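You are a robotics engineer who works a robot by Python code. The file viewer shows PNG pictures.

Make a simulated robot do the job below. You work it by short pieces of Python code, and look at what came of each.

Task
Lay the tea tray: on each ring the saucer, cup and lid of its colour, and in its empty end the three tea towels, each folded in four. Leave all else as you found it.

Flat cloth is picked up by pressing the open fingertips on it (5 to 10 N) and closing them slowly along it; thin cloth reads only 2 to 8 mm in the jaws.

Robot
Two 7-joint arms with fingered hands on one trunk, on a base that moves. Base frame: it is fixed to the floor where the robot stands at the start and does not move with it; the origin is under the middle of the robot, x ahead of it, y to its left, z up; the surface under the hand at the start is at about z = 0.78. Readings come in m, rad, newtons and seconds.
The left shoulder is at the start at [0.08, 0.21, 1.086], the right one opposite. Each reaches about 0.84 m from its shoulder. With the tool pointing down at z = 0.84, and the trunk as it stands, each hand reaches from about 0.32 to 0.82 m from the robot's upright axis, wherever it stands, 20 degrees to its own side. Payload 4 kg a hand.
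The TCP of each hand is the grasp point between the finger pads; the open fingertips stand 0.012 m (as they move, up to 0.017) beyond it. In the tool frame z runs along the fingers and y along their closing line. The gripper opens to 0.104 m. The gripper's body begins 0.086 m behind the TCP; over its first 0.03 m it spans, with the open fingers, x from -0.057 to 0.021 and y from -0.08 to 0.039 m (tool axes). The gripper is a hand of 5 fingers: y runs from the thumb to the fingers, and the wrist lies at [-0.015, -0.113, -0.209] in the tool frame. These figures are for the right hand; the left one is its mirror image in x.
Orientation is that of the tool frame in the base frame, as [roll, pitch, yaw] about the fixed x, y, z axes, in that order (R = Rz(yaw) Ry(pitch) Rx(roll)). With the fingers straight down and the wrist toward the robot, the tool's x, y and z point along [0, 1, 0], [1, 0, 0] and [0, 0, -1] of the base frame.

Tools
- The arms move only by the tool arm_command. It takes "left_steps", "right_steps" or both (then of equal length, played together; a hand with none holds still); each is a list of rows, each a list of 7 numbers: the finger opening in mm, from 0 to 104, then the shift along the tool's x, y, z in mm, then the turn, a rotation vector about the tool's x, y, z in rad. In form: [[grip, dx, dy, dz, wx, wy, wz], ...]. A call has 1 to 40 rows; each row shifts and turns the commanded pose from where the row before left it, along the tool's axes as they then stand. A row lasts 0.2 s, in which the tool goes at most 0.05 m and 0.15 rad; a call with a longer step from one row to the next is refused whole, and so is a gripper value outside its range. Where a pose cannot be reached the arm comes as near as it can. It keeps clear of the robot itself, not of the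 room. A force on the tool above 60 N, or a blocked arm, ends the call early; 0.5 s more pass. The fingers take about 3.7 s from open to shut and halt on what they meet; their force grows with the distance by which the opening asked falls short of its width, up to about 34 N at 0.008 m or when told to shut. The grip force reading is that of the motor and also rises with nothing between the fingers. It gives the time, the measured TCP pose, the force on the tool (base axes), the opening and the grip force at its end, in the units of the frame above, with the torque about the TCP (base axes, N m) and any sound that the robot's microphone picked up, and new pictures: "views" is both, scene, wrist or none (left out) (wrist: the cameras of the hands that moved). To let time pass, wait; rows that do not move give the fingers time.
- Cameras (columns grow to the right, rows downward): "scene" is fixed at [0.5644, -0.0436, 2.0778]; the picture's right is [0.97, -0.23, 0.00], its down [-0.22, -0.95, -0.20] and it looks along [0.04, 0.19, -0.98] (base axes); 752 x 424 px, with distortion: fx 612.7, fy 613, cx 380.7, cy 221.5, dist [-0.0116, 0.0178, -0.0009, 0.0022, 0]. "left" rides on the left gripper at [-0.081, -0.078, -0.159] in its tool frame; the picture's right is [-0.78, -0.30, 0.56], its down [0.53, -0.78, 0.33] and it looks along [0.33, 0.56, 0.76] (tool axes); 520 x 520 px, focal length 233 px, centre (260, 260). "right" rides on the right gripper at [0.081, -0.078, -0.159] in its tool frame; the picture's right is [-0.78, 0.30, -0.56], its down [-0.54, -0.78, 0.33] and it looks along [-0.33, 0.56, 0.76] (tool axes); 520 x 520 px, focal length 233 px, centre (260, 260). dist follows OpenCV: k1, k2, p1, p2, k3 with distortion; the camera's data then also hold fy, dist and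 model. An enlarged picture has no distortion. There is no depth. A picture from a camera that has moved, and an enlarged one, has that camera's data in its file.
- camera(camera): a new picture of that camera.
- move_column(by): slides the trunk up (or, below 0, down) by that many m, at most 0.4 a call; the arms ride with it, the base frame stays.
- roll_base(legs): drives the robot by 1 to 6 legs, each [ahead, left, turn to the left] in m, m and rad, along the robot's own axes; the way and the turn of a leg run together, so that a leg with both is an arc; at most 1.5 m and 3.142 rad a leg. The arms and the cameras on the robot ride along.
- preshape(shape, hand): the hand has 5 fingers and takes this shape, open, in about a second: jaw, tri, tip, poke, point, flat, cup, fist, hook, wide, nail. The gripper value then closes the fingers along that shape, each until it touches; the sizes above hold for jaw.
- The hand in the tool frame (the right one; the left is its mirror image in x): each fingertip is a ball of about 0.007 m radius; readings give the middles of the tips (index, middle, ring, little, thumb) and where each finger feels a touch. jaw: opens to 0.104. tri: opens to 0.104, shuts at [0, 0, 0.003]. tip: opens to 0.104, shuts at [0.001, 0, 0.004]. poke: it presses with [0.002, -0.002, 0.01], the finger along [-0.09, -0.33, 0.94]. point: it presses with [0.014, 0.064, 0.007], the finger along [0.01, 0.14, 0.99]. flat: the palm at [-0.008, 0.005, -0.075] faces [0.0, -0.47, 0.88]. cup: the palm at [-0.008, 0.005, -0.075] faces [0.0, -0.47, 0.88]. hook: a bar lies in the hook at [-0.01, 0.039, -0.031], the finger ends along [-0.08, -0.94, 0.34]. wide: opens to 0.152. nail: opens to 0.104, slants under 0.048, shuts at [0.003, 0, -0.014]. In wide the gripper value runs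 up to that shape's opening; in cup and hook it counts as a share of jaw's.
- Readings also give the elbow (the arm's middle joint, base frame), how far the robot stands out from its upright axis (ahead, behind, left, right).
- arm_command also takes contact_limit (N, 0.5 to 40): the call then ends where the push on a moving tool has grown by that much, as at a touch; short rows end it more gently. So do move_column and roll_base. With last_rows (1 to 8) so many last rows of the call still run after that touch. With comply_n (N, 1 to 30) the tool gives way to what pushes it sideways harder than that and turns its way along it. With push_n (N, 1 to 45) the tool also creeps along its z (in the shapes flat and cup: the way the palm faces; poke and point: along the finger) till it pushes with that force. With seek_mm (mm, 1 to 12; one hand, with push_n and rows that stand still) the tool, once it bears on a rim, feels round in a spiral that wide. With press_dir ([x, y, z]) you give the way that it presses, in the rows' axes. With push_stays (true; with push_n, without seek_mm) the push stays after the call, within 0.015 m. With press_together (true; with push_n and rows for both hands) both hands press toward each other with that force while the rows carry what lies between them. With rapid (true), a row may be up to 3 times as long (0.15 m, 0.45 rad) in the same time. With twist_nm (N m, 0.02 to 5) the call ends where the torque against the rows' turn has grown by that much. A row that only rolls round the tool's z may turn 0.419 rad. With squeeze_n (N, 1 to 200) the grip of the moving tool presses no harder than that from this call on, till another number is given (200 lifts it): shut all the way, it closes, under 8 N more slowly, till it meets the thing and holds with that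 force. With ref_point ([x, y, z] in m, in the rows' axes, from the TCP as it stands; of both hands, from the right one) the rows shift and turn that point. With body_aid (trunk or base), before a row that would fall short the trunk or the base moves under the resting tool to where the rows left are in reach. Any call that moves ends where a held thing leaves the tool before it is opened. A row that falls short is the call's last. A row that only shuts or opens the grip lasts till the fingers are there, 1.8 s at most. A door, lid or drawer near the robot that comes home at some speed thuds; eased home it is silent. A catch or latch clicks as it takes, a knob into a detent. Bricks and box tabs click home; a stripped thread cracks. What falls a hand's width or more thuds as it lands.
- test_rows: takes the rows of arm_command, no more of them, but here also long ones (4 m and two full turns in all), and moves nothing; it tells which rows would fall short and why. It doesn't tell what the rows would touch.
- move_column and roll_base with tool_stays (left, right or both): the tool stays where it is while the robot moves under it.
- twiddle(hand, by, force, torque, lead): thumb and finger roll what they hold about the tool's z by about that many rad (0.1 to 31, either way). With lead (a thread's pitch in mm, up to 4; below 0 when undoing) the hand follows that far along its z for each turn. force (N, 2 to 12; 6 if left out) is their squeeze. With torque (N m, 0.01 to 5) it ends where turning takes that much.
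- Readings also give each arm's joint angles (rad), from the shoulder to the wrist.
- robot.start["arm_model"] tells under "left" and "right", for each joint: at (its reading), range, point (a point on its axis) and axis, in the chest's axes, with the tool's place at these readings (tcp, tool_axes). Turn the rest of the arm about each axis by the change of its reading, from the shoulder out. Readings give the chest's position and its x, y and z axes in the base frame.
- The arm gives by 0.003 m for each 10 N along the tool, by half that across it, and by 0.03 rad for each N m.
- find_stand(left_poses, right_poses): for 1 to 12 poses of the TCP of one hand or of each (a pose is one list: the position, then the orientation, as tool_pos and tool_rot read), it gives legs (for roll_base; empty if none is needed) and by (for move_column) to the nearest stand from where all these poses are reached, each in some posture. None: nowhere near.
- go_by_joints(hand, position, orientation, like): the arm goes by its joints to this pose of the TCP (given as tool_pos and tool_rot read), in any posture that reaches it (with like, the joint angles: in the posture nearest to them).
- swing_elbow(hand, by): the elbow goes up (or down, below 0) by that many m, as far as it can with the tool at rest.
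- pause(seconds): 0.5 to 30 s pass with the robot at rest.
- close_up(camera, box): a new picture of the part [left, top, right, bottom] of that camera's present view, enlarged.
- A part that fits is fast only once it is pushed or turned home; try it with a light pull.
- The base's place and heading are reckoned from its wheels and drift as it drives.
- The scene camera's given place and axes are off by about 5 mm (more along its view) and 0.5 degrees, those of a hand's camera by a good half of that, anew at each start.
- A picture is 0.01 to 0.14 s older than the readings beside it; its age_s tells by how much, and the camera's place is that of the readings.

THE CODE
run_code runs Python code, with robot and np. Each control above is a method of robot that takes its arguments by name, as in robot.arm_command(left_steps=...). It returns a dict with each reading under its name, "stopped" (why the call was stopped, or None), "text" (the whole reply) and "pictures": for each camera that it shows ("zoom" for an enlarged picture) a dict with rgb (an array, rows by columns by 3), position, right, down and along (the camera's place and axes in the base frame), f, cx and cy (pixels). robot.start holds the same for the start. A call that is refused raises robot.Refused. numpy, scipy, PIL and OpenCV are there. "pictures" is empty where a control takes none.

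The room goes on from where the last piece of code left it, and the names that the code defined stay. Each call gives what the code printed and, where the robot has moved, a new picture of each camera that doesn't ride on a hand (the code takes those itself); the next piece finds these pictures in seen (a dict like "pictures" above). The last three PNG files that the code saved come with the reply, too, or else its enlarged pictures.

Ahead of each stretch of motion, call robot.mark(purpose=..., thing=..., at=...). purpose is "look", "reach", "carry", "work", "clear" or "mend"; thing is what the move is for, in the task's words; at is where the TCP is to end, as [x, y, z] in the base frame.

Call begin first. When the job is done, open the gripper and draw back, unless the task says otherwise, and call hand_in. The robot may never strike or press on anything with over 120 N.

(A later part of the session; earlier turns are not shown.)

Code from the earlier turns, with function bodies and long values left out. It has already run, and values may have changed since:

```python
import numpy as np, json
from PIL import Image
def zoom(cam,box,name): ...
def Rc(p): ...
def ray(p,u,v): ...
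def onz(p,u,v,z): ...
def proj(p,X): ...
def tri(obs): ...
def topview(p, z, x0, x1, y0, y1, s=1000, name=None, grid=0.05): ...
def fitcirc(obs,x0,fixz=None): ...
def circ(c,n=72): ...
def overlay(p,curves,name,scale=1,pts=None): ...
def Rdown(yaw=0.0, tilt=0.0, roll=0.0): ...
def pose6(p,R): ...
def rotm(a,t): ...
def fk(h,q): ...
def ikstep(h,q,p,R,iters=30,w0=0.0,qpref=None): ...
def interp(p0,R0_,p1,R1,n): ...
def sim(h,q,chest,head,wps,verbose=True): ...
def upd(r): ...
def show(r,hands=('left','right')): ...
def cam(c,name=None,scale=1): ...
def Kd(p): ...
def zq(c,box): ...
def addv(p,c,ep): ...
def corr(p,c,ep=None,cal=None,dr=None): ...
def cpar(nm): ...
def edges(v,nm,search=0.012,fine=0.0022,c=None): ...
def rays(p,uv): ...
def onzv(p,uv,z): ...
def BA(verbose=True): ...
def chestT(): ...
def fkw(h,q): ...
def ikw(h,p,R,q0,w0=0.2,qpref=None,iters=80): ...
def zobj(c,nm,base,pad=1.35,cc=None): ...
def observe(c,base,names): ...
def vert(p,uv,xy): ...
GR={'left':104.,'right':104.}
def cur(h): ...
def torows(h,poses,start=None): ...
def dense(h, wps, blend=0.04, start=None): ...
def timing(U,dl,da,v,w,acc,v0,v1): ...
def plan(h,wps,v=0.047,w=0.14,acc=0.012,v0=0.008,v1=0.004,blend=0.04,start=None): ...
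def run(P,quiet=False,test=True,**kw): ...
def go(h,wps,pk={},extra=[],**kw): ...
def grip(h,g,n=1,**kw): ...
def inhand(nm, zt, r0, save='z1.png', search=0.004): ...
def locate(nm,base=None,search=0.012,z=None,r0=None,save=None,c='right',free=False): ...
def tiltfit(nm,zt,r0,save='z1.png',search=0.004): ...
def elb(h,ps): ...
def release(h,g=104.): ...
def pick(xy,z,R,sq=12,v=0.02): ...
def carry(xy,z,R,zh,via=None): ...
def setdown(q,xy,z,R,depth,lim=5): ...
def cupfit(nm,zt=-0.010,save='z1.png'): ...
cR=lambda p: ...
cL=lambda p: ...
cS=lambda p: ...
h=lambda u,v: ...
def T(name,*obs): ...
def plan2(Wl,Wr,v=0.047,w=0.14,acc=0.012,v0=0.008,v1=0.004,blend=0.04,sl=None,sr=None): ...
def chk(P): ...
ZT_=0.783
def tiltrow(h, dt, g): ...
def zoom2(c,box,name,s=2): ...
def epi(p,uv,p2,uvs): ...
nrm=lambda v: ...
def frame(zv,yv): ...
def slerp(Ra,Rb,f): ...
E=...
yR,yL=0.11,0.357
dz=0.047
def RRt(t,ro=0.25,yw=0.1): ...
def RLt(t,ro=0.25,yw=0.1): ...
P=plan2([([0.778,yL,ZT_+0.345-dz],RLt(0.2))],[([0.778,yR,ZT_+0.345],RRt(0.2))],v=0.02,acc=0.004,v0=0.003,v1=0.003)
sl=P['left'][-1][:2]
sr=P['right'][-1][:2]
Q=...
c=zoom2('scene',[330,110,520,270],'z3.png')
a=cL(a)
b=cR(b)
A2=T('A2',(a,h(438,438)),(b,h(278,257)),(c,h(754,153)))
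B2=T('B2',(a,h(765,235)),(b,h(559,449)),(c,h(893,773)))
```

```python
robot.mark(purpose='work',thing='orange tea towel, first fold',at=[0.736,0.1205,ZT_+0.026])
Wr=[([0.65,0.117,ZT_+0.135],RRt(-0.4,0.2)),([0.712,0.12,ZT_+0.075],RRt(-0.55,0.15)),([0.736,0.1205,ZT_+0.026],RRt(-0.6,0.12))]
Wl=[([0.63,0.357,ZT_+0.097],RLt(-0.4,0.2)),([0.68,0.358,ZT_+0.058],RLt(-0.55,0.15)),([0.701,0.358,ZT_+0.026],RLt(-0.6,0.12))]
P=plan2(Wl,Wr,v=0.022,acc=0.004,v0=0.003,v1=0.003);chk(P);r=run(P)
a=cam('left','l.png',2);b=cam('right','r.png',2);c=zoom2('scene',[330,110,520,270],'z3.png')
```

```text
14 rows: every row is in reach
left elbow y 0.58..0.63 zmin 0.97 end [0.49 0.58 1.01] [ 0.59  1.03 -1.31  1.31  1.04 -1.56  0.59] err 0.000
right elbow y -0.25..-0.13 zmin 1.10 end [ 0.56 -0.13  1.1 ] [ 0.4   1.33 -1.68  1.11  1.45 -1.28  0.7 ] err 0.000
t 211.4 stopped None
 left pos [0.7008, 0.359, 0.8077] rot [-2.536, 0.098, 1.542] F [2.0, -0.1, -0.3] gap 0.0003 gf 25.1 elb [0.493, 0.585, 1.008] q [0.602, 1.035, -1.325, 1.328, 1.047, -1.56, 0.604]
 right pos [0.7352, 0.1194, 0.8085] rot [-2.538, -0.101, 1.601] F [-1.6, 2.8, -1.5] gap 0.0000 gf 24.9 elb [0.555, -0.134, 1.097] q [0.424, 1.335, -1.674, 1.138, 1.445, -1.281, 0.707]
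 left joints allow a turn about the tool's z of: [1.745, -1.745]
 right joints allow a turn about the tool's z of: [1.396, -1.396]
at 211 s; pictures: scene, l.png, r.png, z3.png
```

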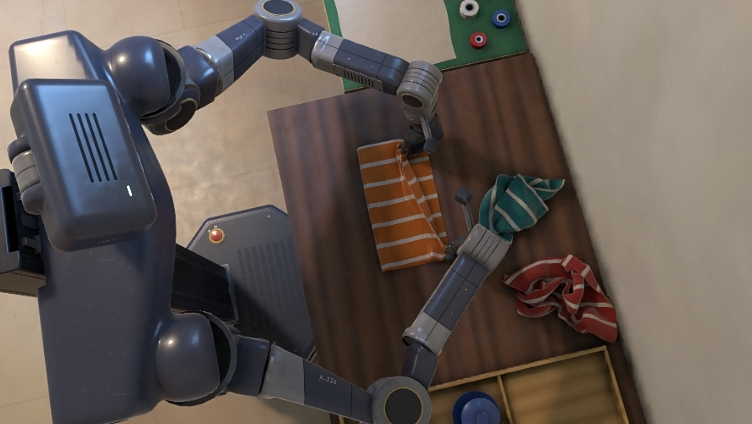

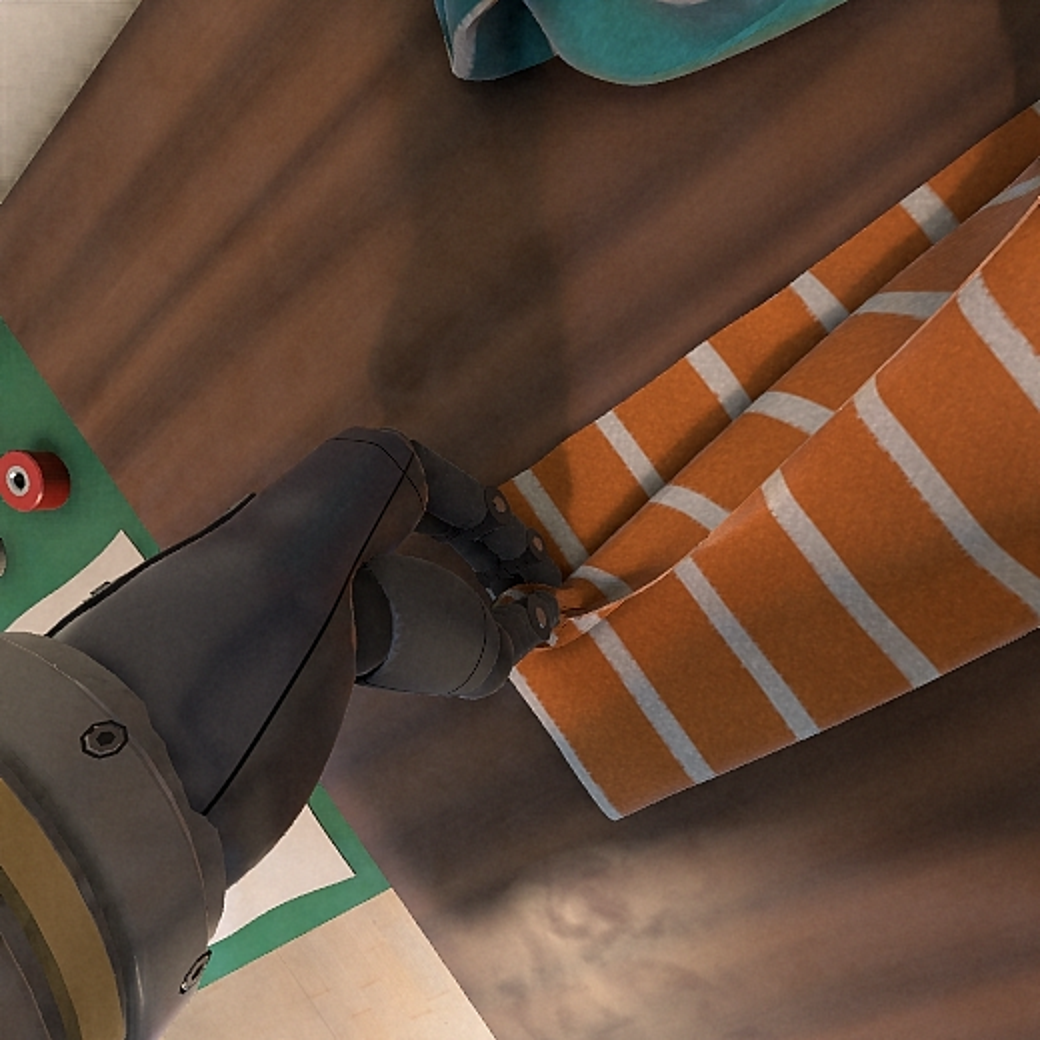

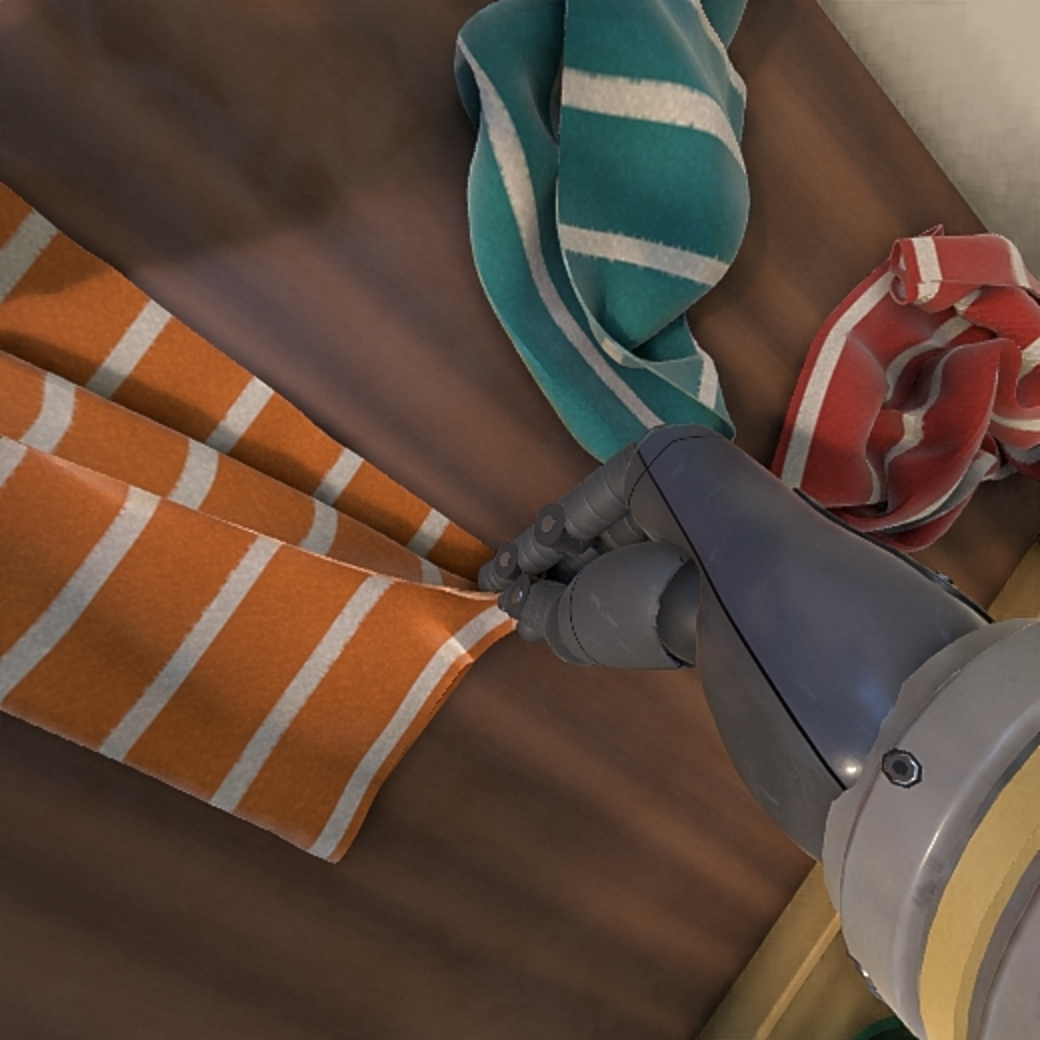

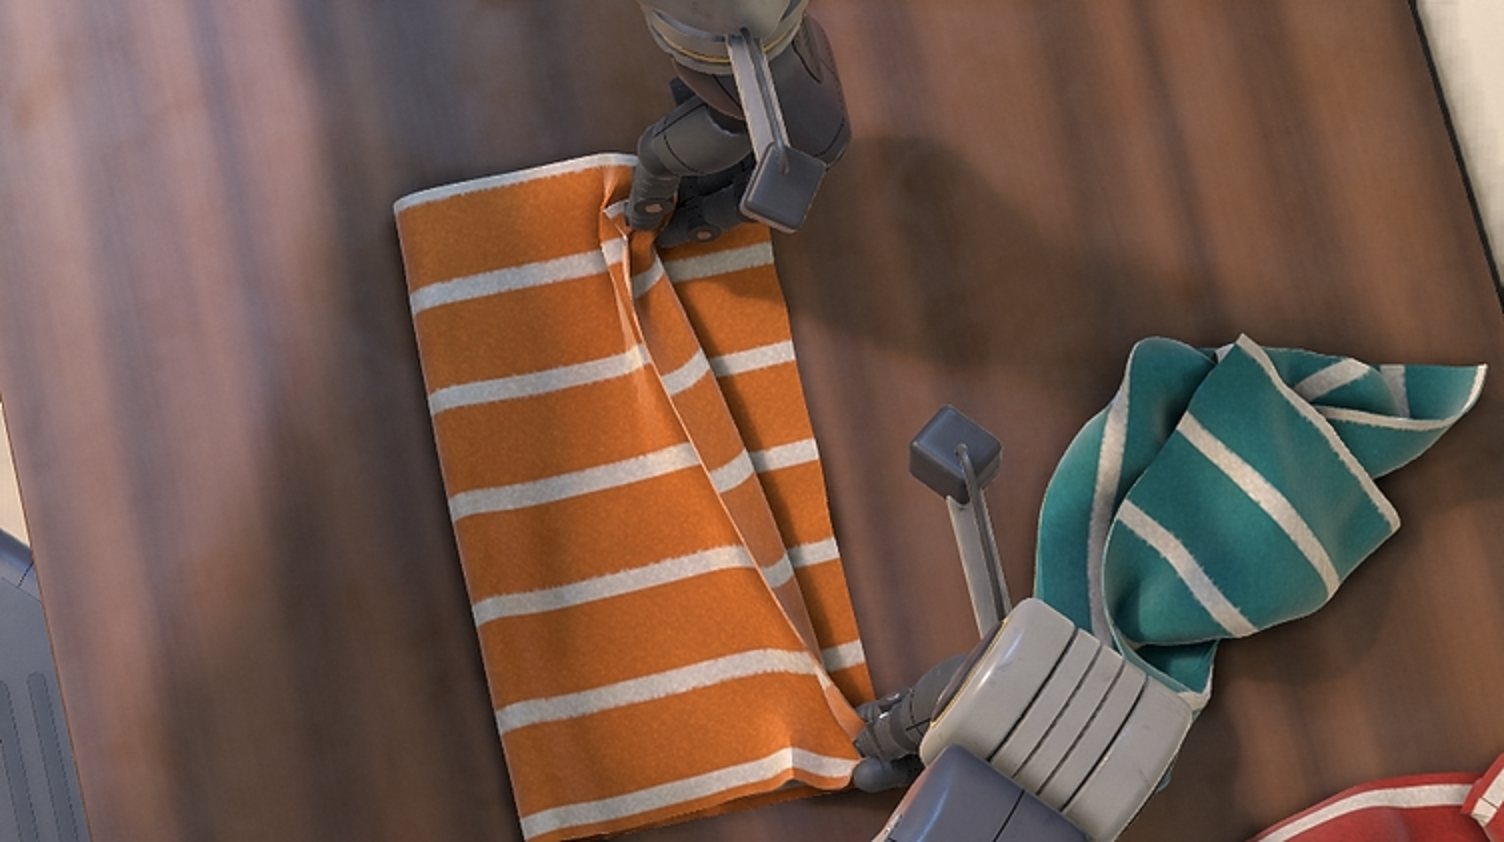

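```python
robot.mark(purpose='clear',thing='orange tea towel, first fold',at=[0.775,0.12,0.85])
r=upd(robot.arm_command(left_steps=[[24,0,0,0,0,0,0]],right_steps=[[22,0,0,0,0,0,0]]));GR.update(left=24,right=22);show(r)
a=zoom2('left',[200,200,420,420],'z1.png');b=zoom2('right',[100,200,320,420],'z2.png');c=zoom2('scene',[330,120,520,280],'z3.png')
```

```text
t 213.3 stopped None
 left pos [0.7005, 0.3588, 0.808] rot [-2.536, 0.096, 1.541] F [2.2, 2.0, -0.2] gap 0.0240 gf 0.0 elb [0.493, 0.585, 1.008] q [0.602, 1.035, -1.325, 1.33, 1.045, -1.562, 0.606]
 right pos [0.7353, 0.1189, 0.8089] rot [-2.538, -0.099, 1.602] F [-1.4, 0.5, -1.0] gap 0.0213 gf 0.1 elb [0.555, -0.134, 1.098] q [0.424, 1.337, -1.674, 1.138, 1.445, -1.281, 0.707]
 left_mean force: [1.99, 1.0, 0.01]
 right_mean force: [-1.4, 1.16, -1.17]
 left joints allow a turn about the tool's z of: [1.745, -1.745]
 right joints allow a turn about the tool's z of: [1.396, -1.396]
at 213 s; pictures: scene, z1.png, z2.png, z3.png
```

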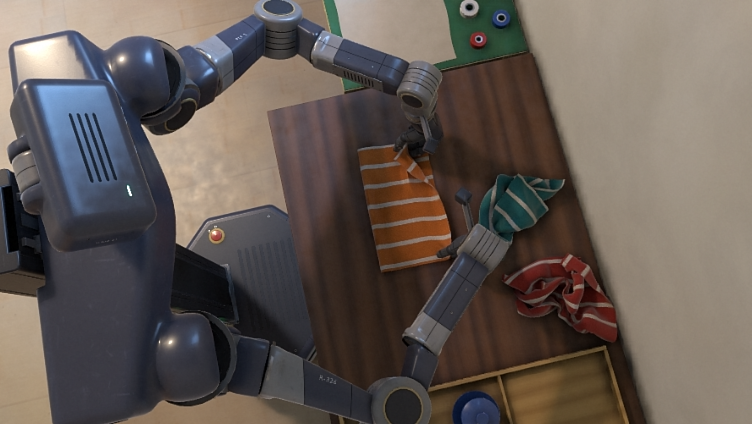

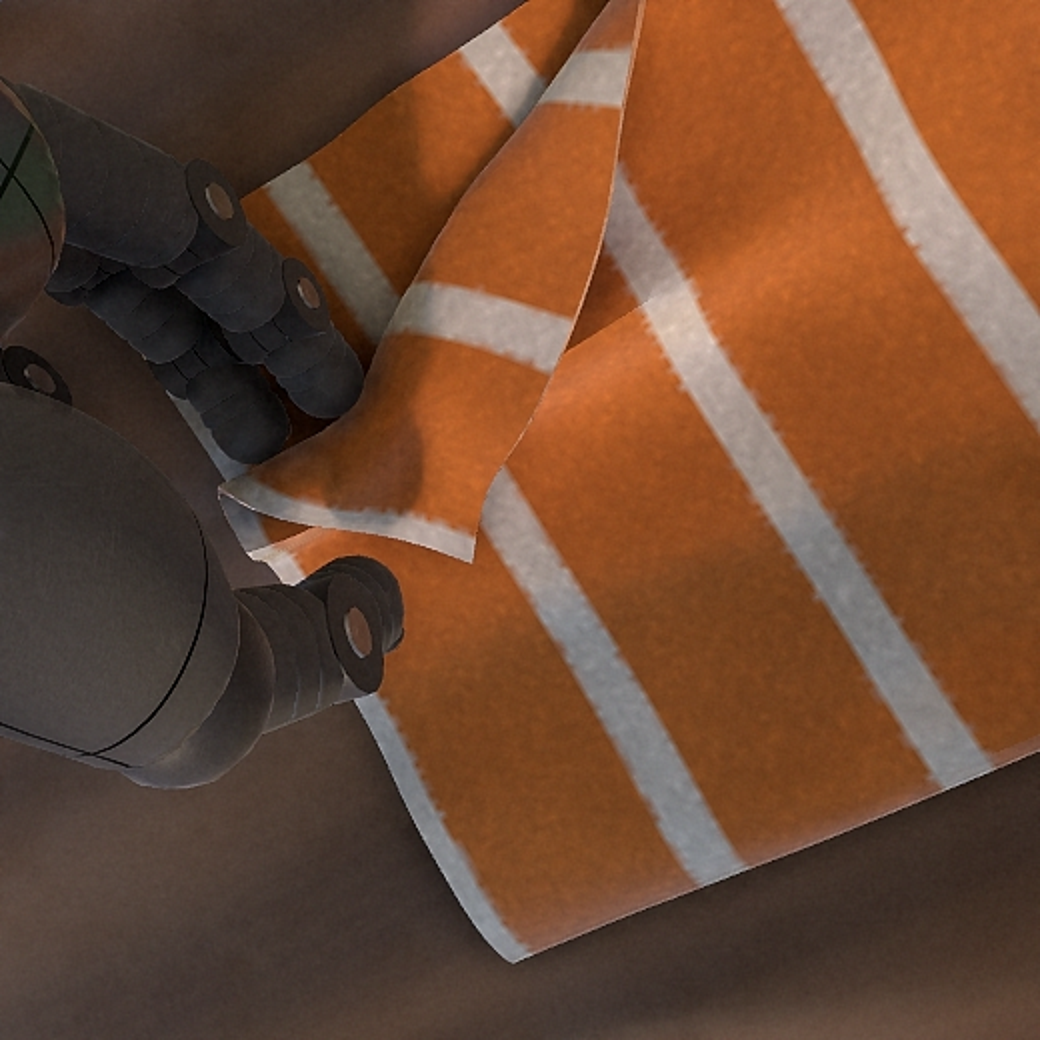

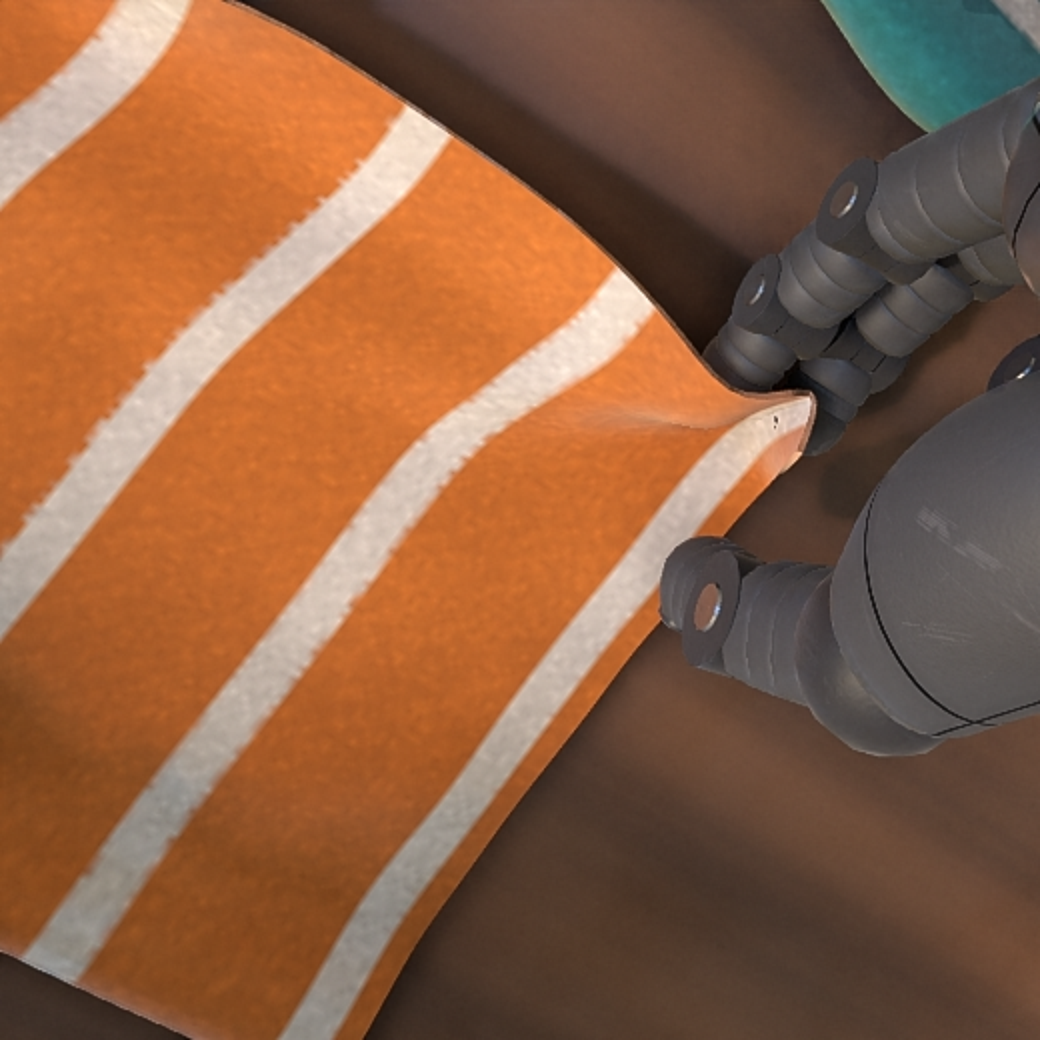

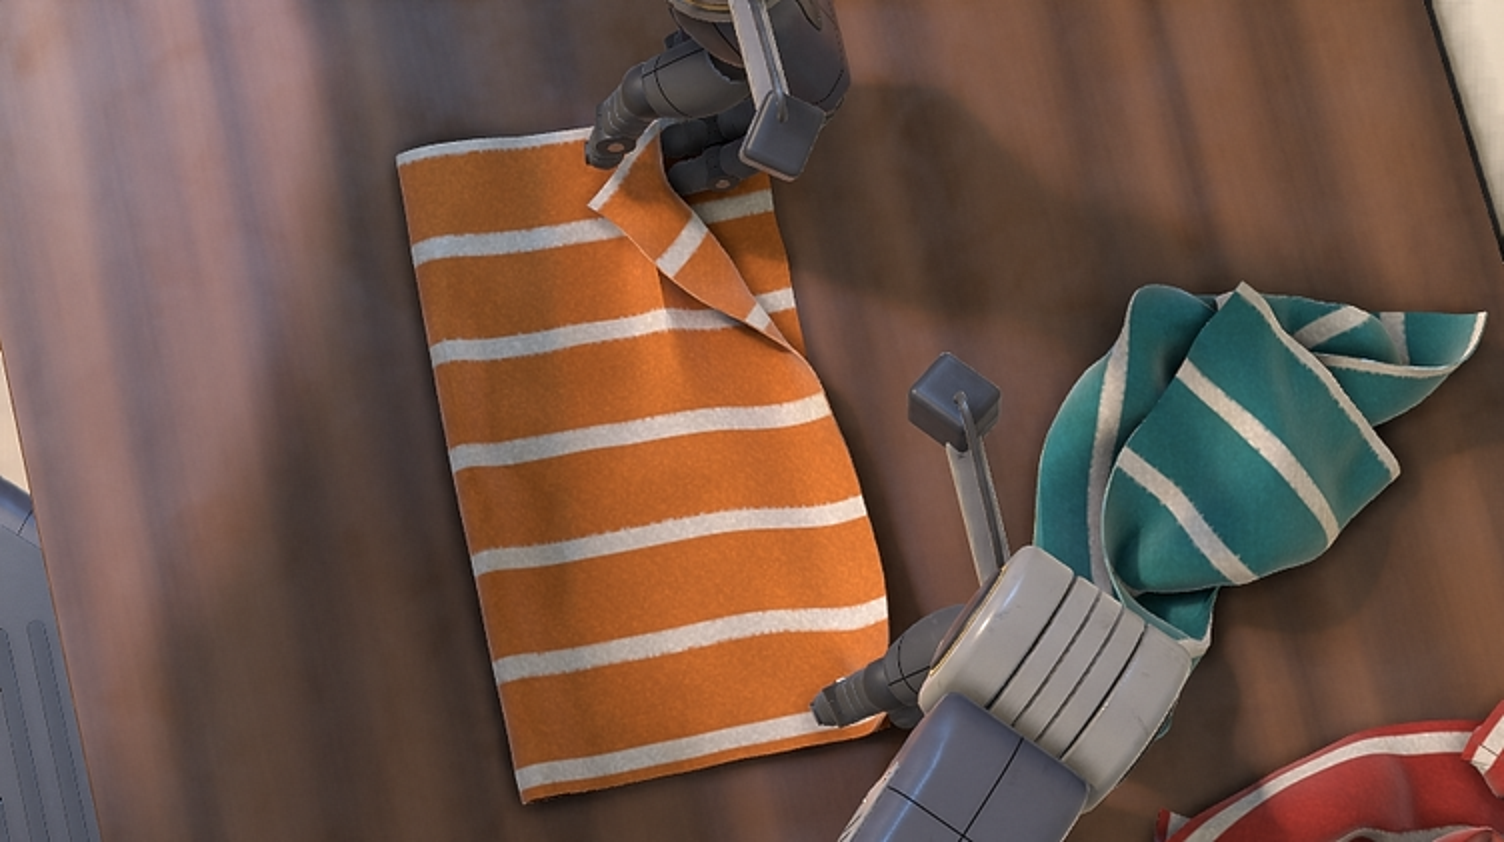

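```python
Wl=[([0.735,0.352,0.804],RLt(-0.35,0.1)),([0.785,0.356,0.804],RLt(-0.2,0.1)),([0.79,0.42,0.92],RLt(0.0,0.3))]
Wr=[([0.752,0.106,0.813],RRt(-0.55,0.12)),([0.758,0.10,0.84],RRt(-0.4,0.12)),([0.72,0.12,0.92],Rdown(0.6,-0.1))]
P=plan2(Wl,Wr,v=0.03,acc=0.004,v0=0.006,blend=0.02);chk(P);r=run(P)
a=cam('left','l.png',2);b=cam('right','r.png',2);c=zoom2('scene',[330,120,520,280],'z3.png')
```

```text
13 rows: every row is in reach
left elbow y 0.58..0.64 zmin 1.00 end [0.44 0.64 1.01] [ 0.92  1.04 -1.17  1.55  1.04 -1.2   0.42] err 0.000
right elbow y -0.21..-0.13 zmin 1.10 end [ 0.51 -0.21  1.15] [ 0.72  1.51 -1.61  1.73  1.26 -1.04  0.48] err 0.000
t 216.4 stopped None
 left pos [0.7903, 0.4199, 0.9193] rot [3.142, 0.3, 1.473] F [1.6, 0.9, 0.4] gap 0.0237 gf 0.0 elb [0.434, 0.637, 1.008] q [0.915, 1.037, -1.169, 1.553, 1.028, -1.201, 0.424]
 right pos [0.7207, 0.1201, 0.9198] rot [-3.037, 0.005, 2.173] F [0.9, 0.3, -0.9] gap 0.0213 gf 0.1 elb [0.509, -0.208, 1.15] q [0.721, 1.51, -1.614, 1.728, 1.255, -1.047, 0.48]
 left joints allow a turn about the tool's z of: [1.92, -2.443]
 right joints allow a turn about the tool's z of: [2.967, -2.793]
at 216 s; pictures: scene, l.png, r.png, z3.png
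```

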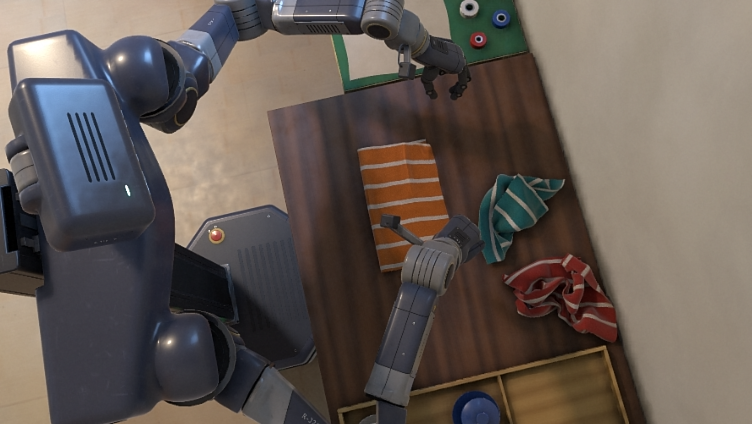

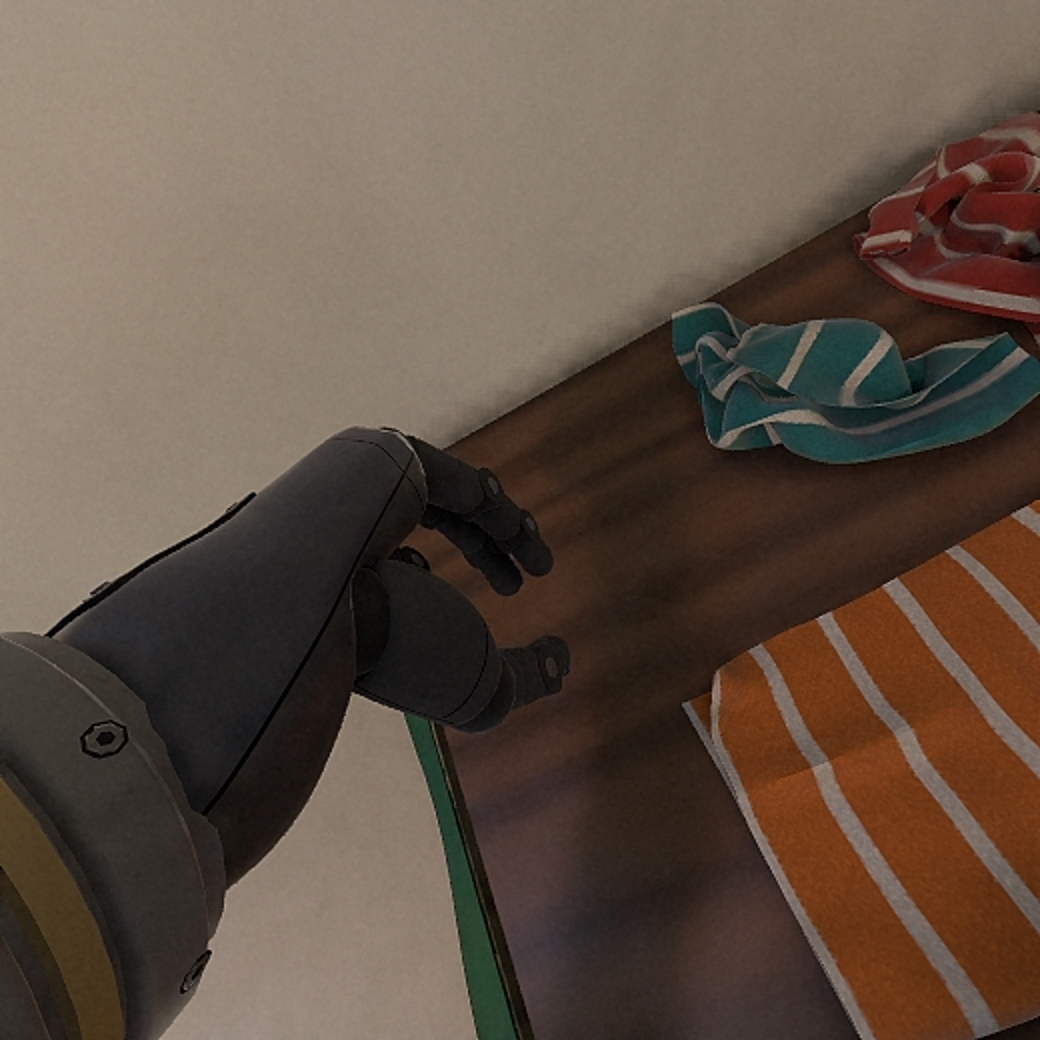

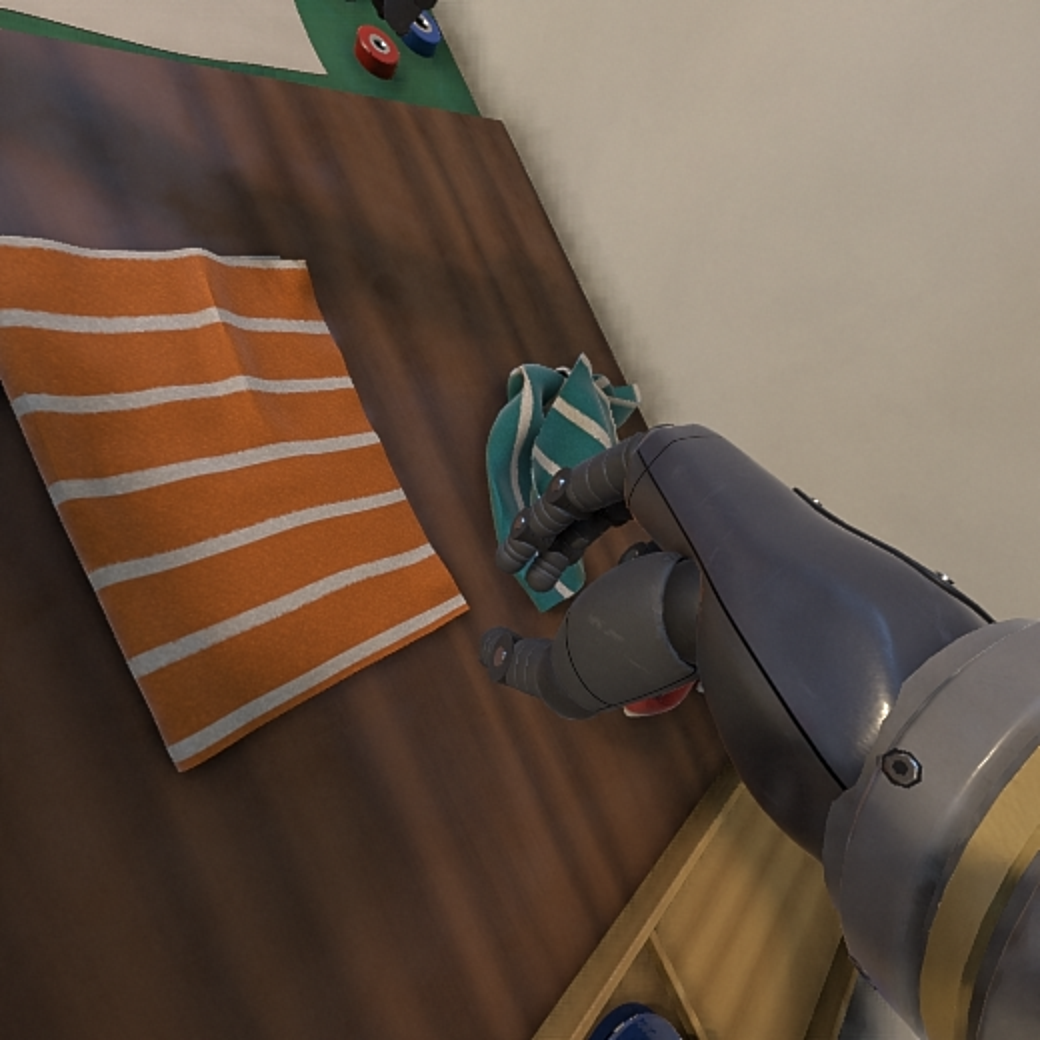

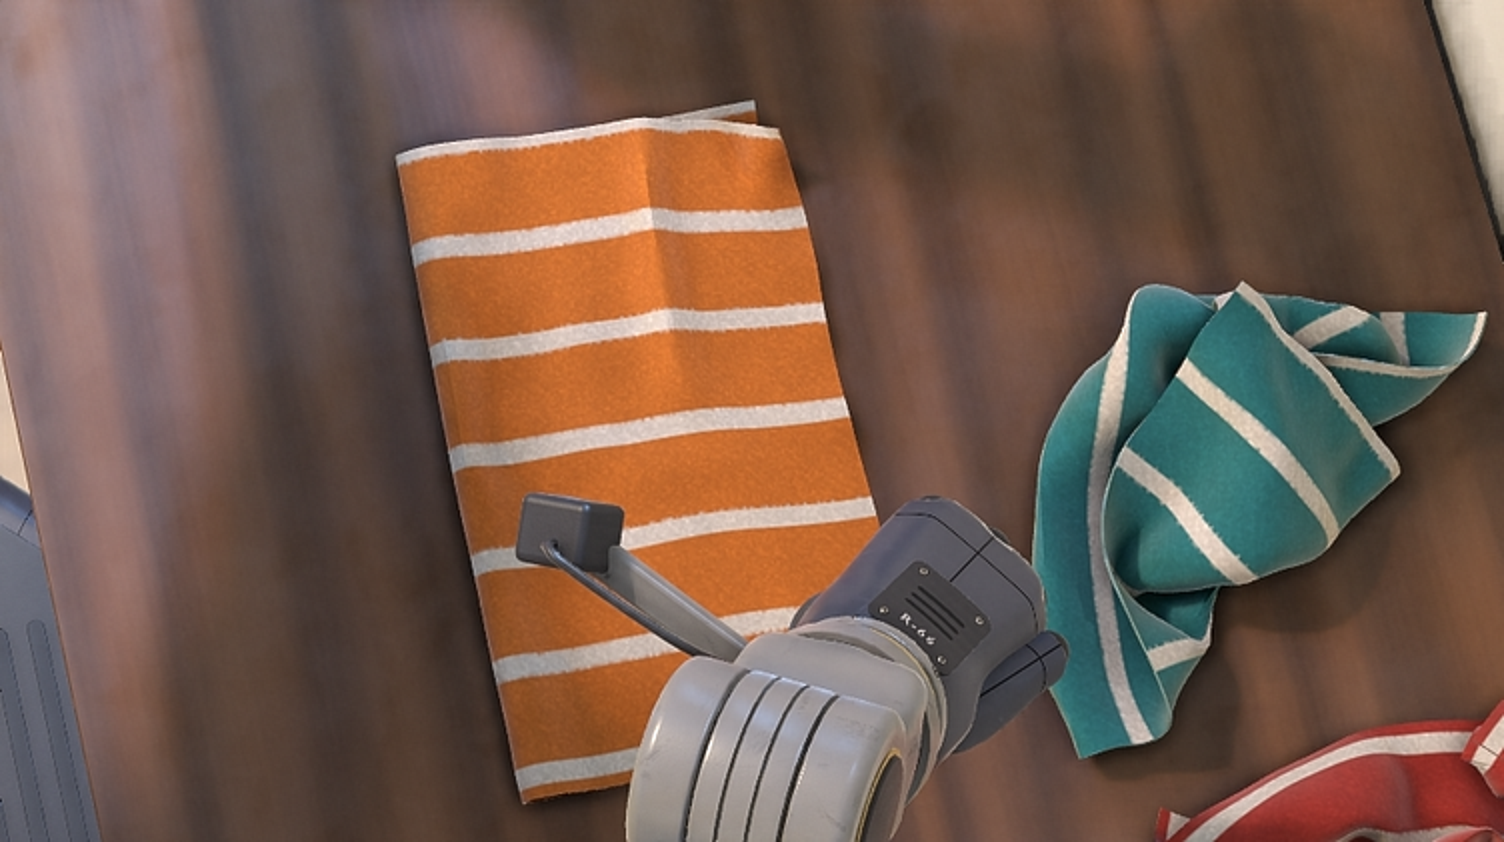

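```python
a=cL(a);b=cR(b)
NL=onz(c,*h(396,154),0.792);NR=T('near right',(b,h(181,772)),(c,h(524,803)));FL=T('far left top',(b,h(305,260)),(c,h(778,129)));FR=onz(b,*h(469,607),0.787)
print('NL',NL.round(4),'FR',FR.round(4),'FL bottom',onz(c,*h(754,100),0.785).round(4))
Cn=(NL+NR+FL+FR)/4;ax=nrm(((NL+FL)-(NR+FR))*[1,1,0]);print(Cn.round(4),ax.round(3),np.arctan2(ax[1],ax[0]))
print('mid stripe',onz(c,*h(452,460),0.79).round(4),onz(c,*h(846,408),0.787).round(4))
```

```text
near right [0.591  0.1083 0.7846] [0.0009, 0.0009]
far left top [0.7545 0.3509 0.8168] [0.001, 0.001]
NL [0.5996 0.385  0.792 ] FR [0.766  0.1054 0.787 ] FL bottom [0.7518 0.3761 0.785 ]
[0.6778 0.2374 0.7951] [-0.006  1.     0.   ] 1.5765913565924285
mid stripe [0.5933 0.2523 0.79  ] [0.7564 0.2375 0.787 ]
at 216 s; pictures: none, as the robot has not moved
```

```python
za=zoom2('left',[320,300,420,400],'z1.png');zb=zoom2('right',[170,250,270,350],'z2.png')
t1=topview(c,0.786,0.55,0.82,0.07,0.42,2000,grid=0.02,name='t1.png');t2=topview(b,0.786,0.55,0.82,0.07,0.42,2000,grid=0.02,name='t2.png')
I=Image.new('RGB',(1400,540));I.paste(Image.open('t1.png'),(0,0));I.paste(Image.open('t2.png'),(700,0));I.save('t3.png')
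Image.open('z1.png').save('z1.png');Image.open('z2.png').save('z2.png')
```

```text
at 216 s; pictures: t3.png, z1.png, z2.png
```

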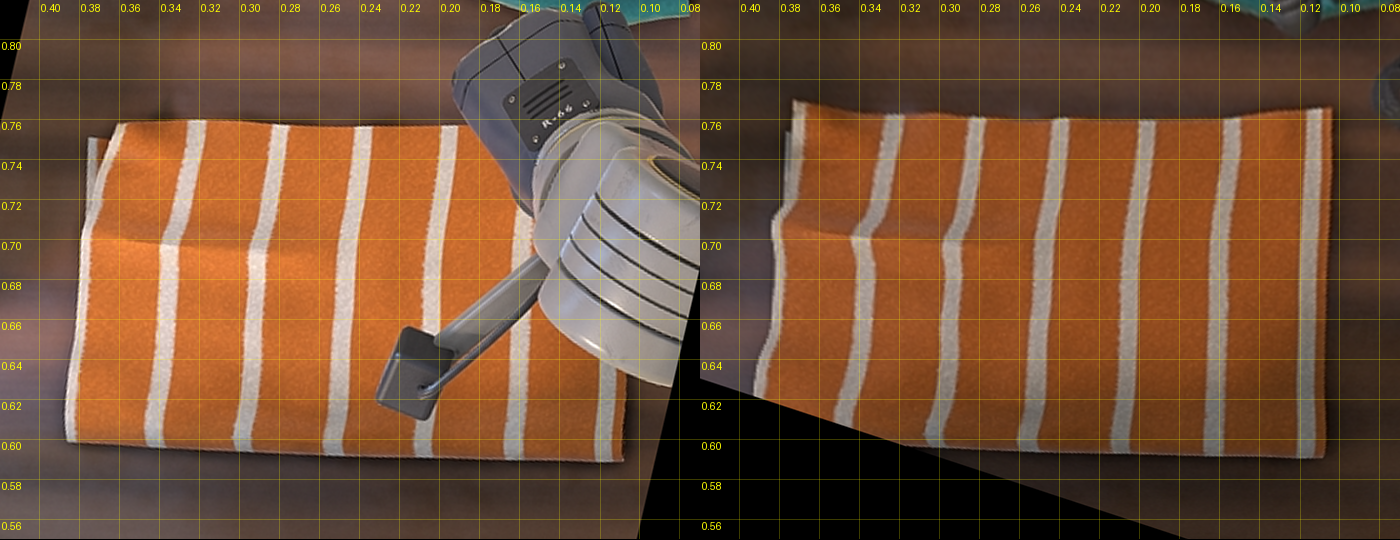

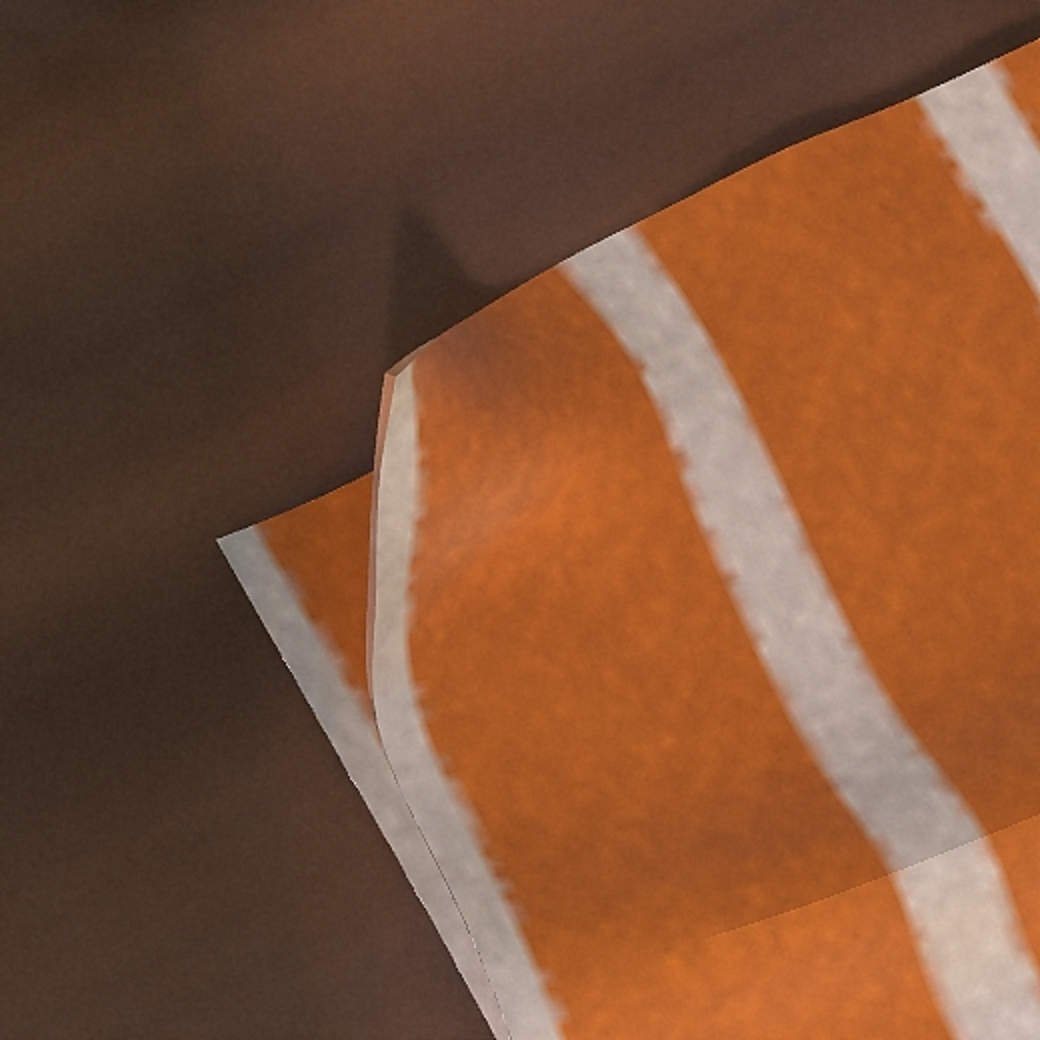

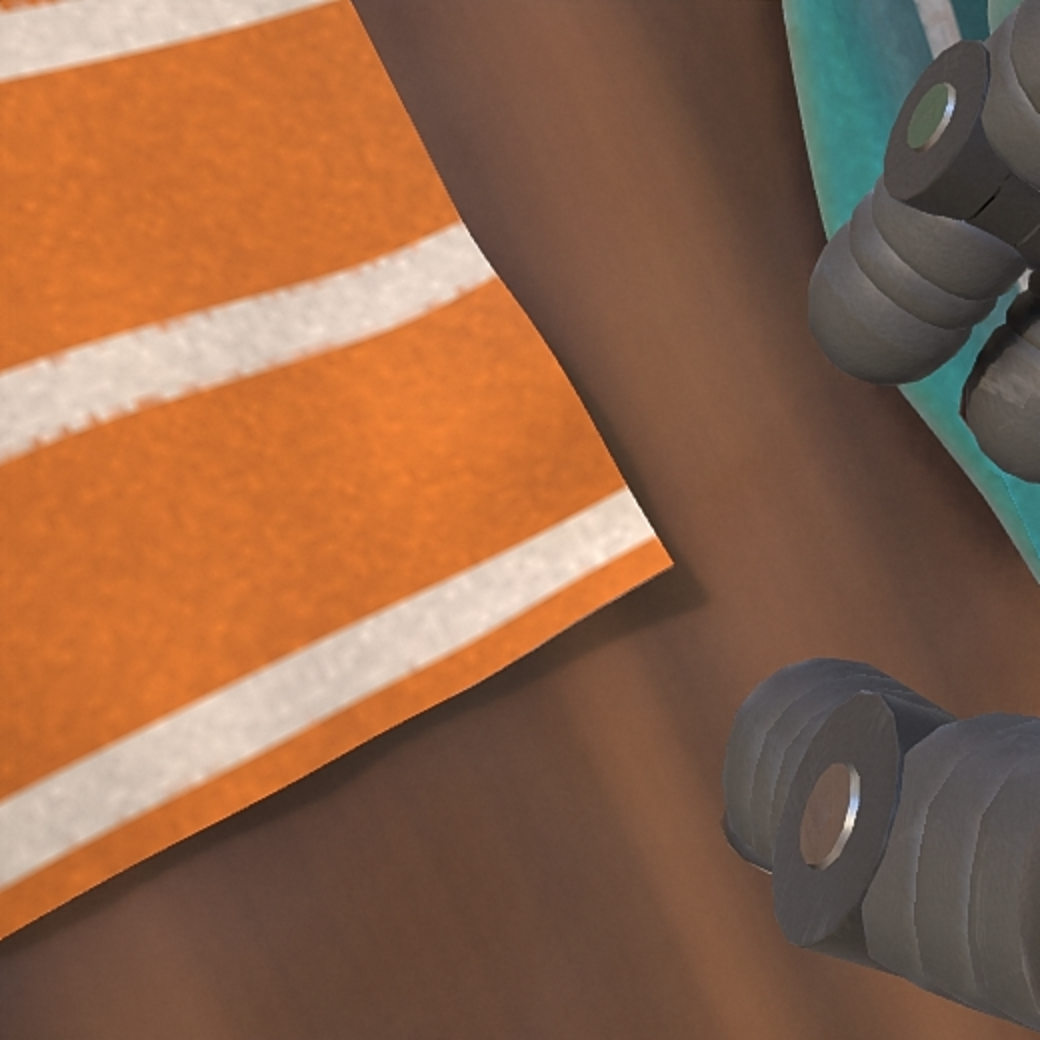

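```python
Cp=np.array([0.674,0.2465]);Rp_=Rdown(1.53,0.03)
robot.mark(purpose='reach',thing='orange tea towel, middle line for the second fold',at=[0.674,0.2465,0.796])
W=[([Cp[0],Cp[1],0.85],Rp_,56),([Cp[0],Cp[1],0.7975],)]
P={'right':plan('right',W,blend=0.03,v1=0.003)};chk(P);r=run(P);t0=np.array(r['right_wrist_torque'])
r=upd(robot.arm_command(right_steps=[[56,0,0,0,0,0,0]]*6,push_n=9));show(r,['right']);print(np.array(r['right_wrist_torque'])-t0,r['right_fingertips'])
```

```text
11 rows: every row is in reach
right elbow y -0.21..-0.13 zmin 1.05 end [ 0.54 -0.13  1.05] [ 0.44  1.15 -1.67  1.38  1.61 -0.85 -0.74] err 0.000
t 219.0 stopped None
 right pos [0.6735, 0.2473, 0.7978] rot [3.108, -0.002, 3.098] F [-0.1, 0.6, 0.2] gap 0.0558 gf 0.0 elb [0.534, -0.134, 1.043] q [0.456, 1.145, -1.663, 1.395, 1.599, -0.853, -0.728]
 right joints allow a turn about the tool's z of: [3.491, -2.269]
t 220.6 stopped None
 right pos [0.6738, 0.2485, 0.793] rot [3.115, 0.0, 3.096] F [-0.1, 1.0, 8.3] gap 0.0561 gf 0.1 elb [0.535, -0.131, 1.041] q [0.445, 1.138, -1.665, 1.381, 1.588, -0.85, -0.724]
 left_mean force: [0.93, 0.42, 0.62]
 right_mean force: [0.39, 0.87, 6.94]
 right joints allow a turn about the tool's z of: [3.491, -2.269]
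[-0.33  0.19 -0.05] [[0.0077, 0.0347, 0.0041], [-0.009, 0.0346, 0.0042], [-0.0248, -0.0071, -0.0553], [-0.0371, -0.0075, -0.0619], [0.0006, -0.0363, 0.0035]]
at 221 s; pictures: scene
```

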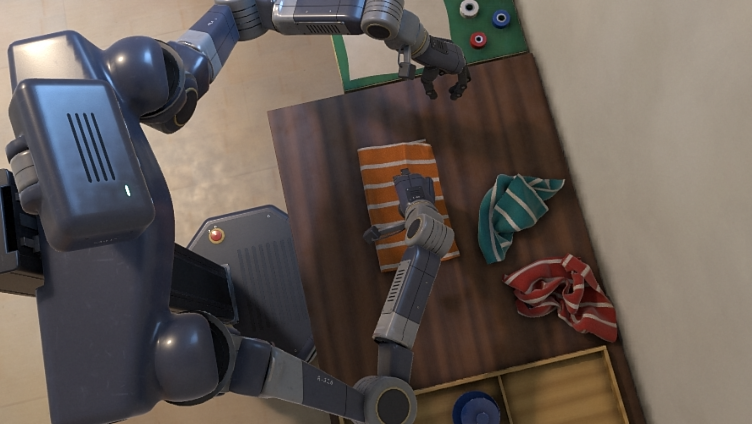

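```python
rows=[[56,0,0,0,0.015,0,0],[56,0,0,0,0,0,0]]+[[g,0,0,0,0,0,0] for g in (51,46,41,36,31,26,21)]
r=upd(robot.arm_command(right_steps=rows,push_n=9));show(r,['right']);print(np.array(r['right_wrist_torque'])-t0,r['right_fingertips'])
a=cam('left','l.png',2);b=cam('right','r.png',2);c=zoom2('scene',[330,120,520,280],'z3.png')
```

```text
t 225.3 stopped None
 right pos [0.6741, 0.249, 0.7907] rot [3.117, -0.003, 3.094] F [0.1, 1.9, 6.5] gap 0.0174 gf 4.6 elb [0.535, -0.13, 1.04] q [0.442, 1.133, -1.663, 1.374, 1.585, -0.853, -0.724]
 left_mean force: [1.32, 1.48, 0.23]
 right_mean force: [0.25, 1.32, 8.45]
 right joints allow a turn about the tool's z of: [3.491, -2.269]
[ 0.15 -0.03 -0.02] [[0.0078, 0.0143, 0.0023], [-0.0088, 0.0126, 0.0018], [-0.0244, -0.007, -0.0614], [-0.0364, -0.0088, -0.0661], [0.002, -0.0049, -0.0001]]
at 226 s; pictures: scene, l.png, r.png, z3.png
```

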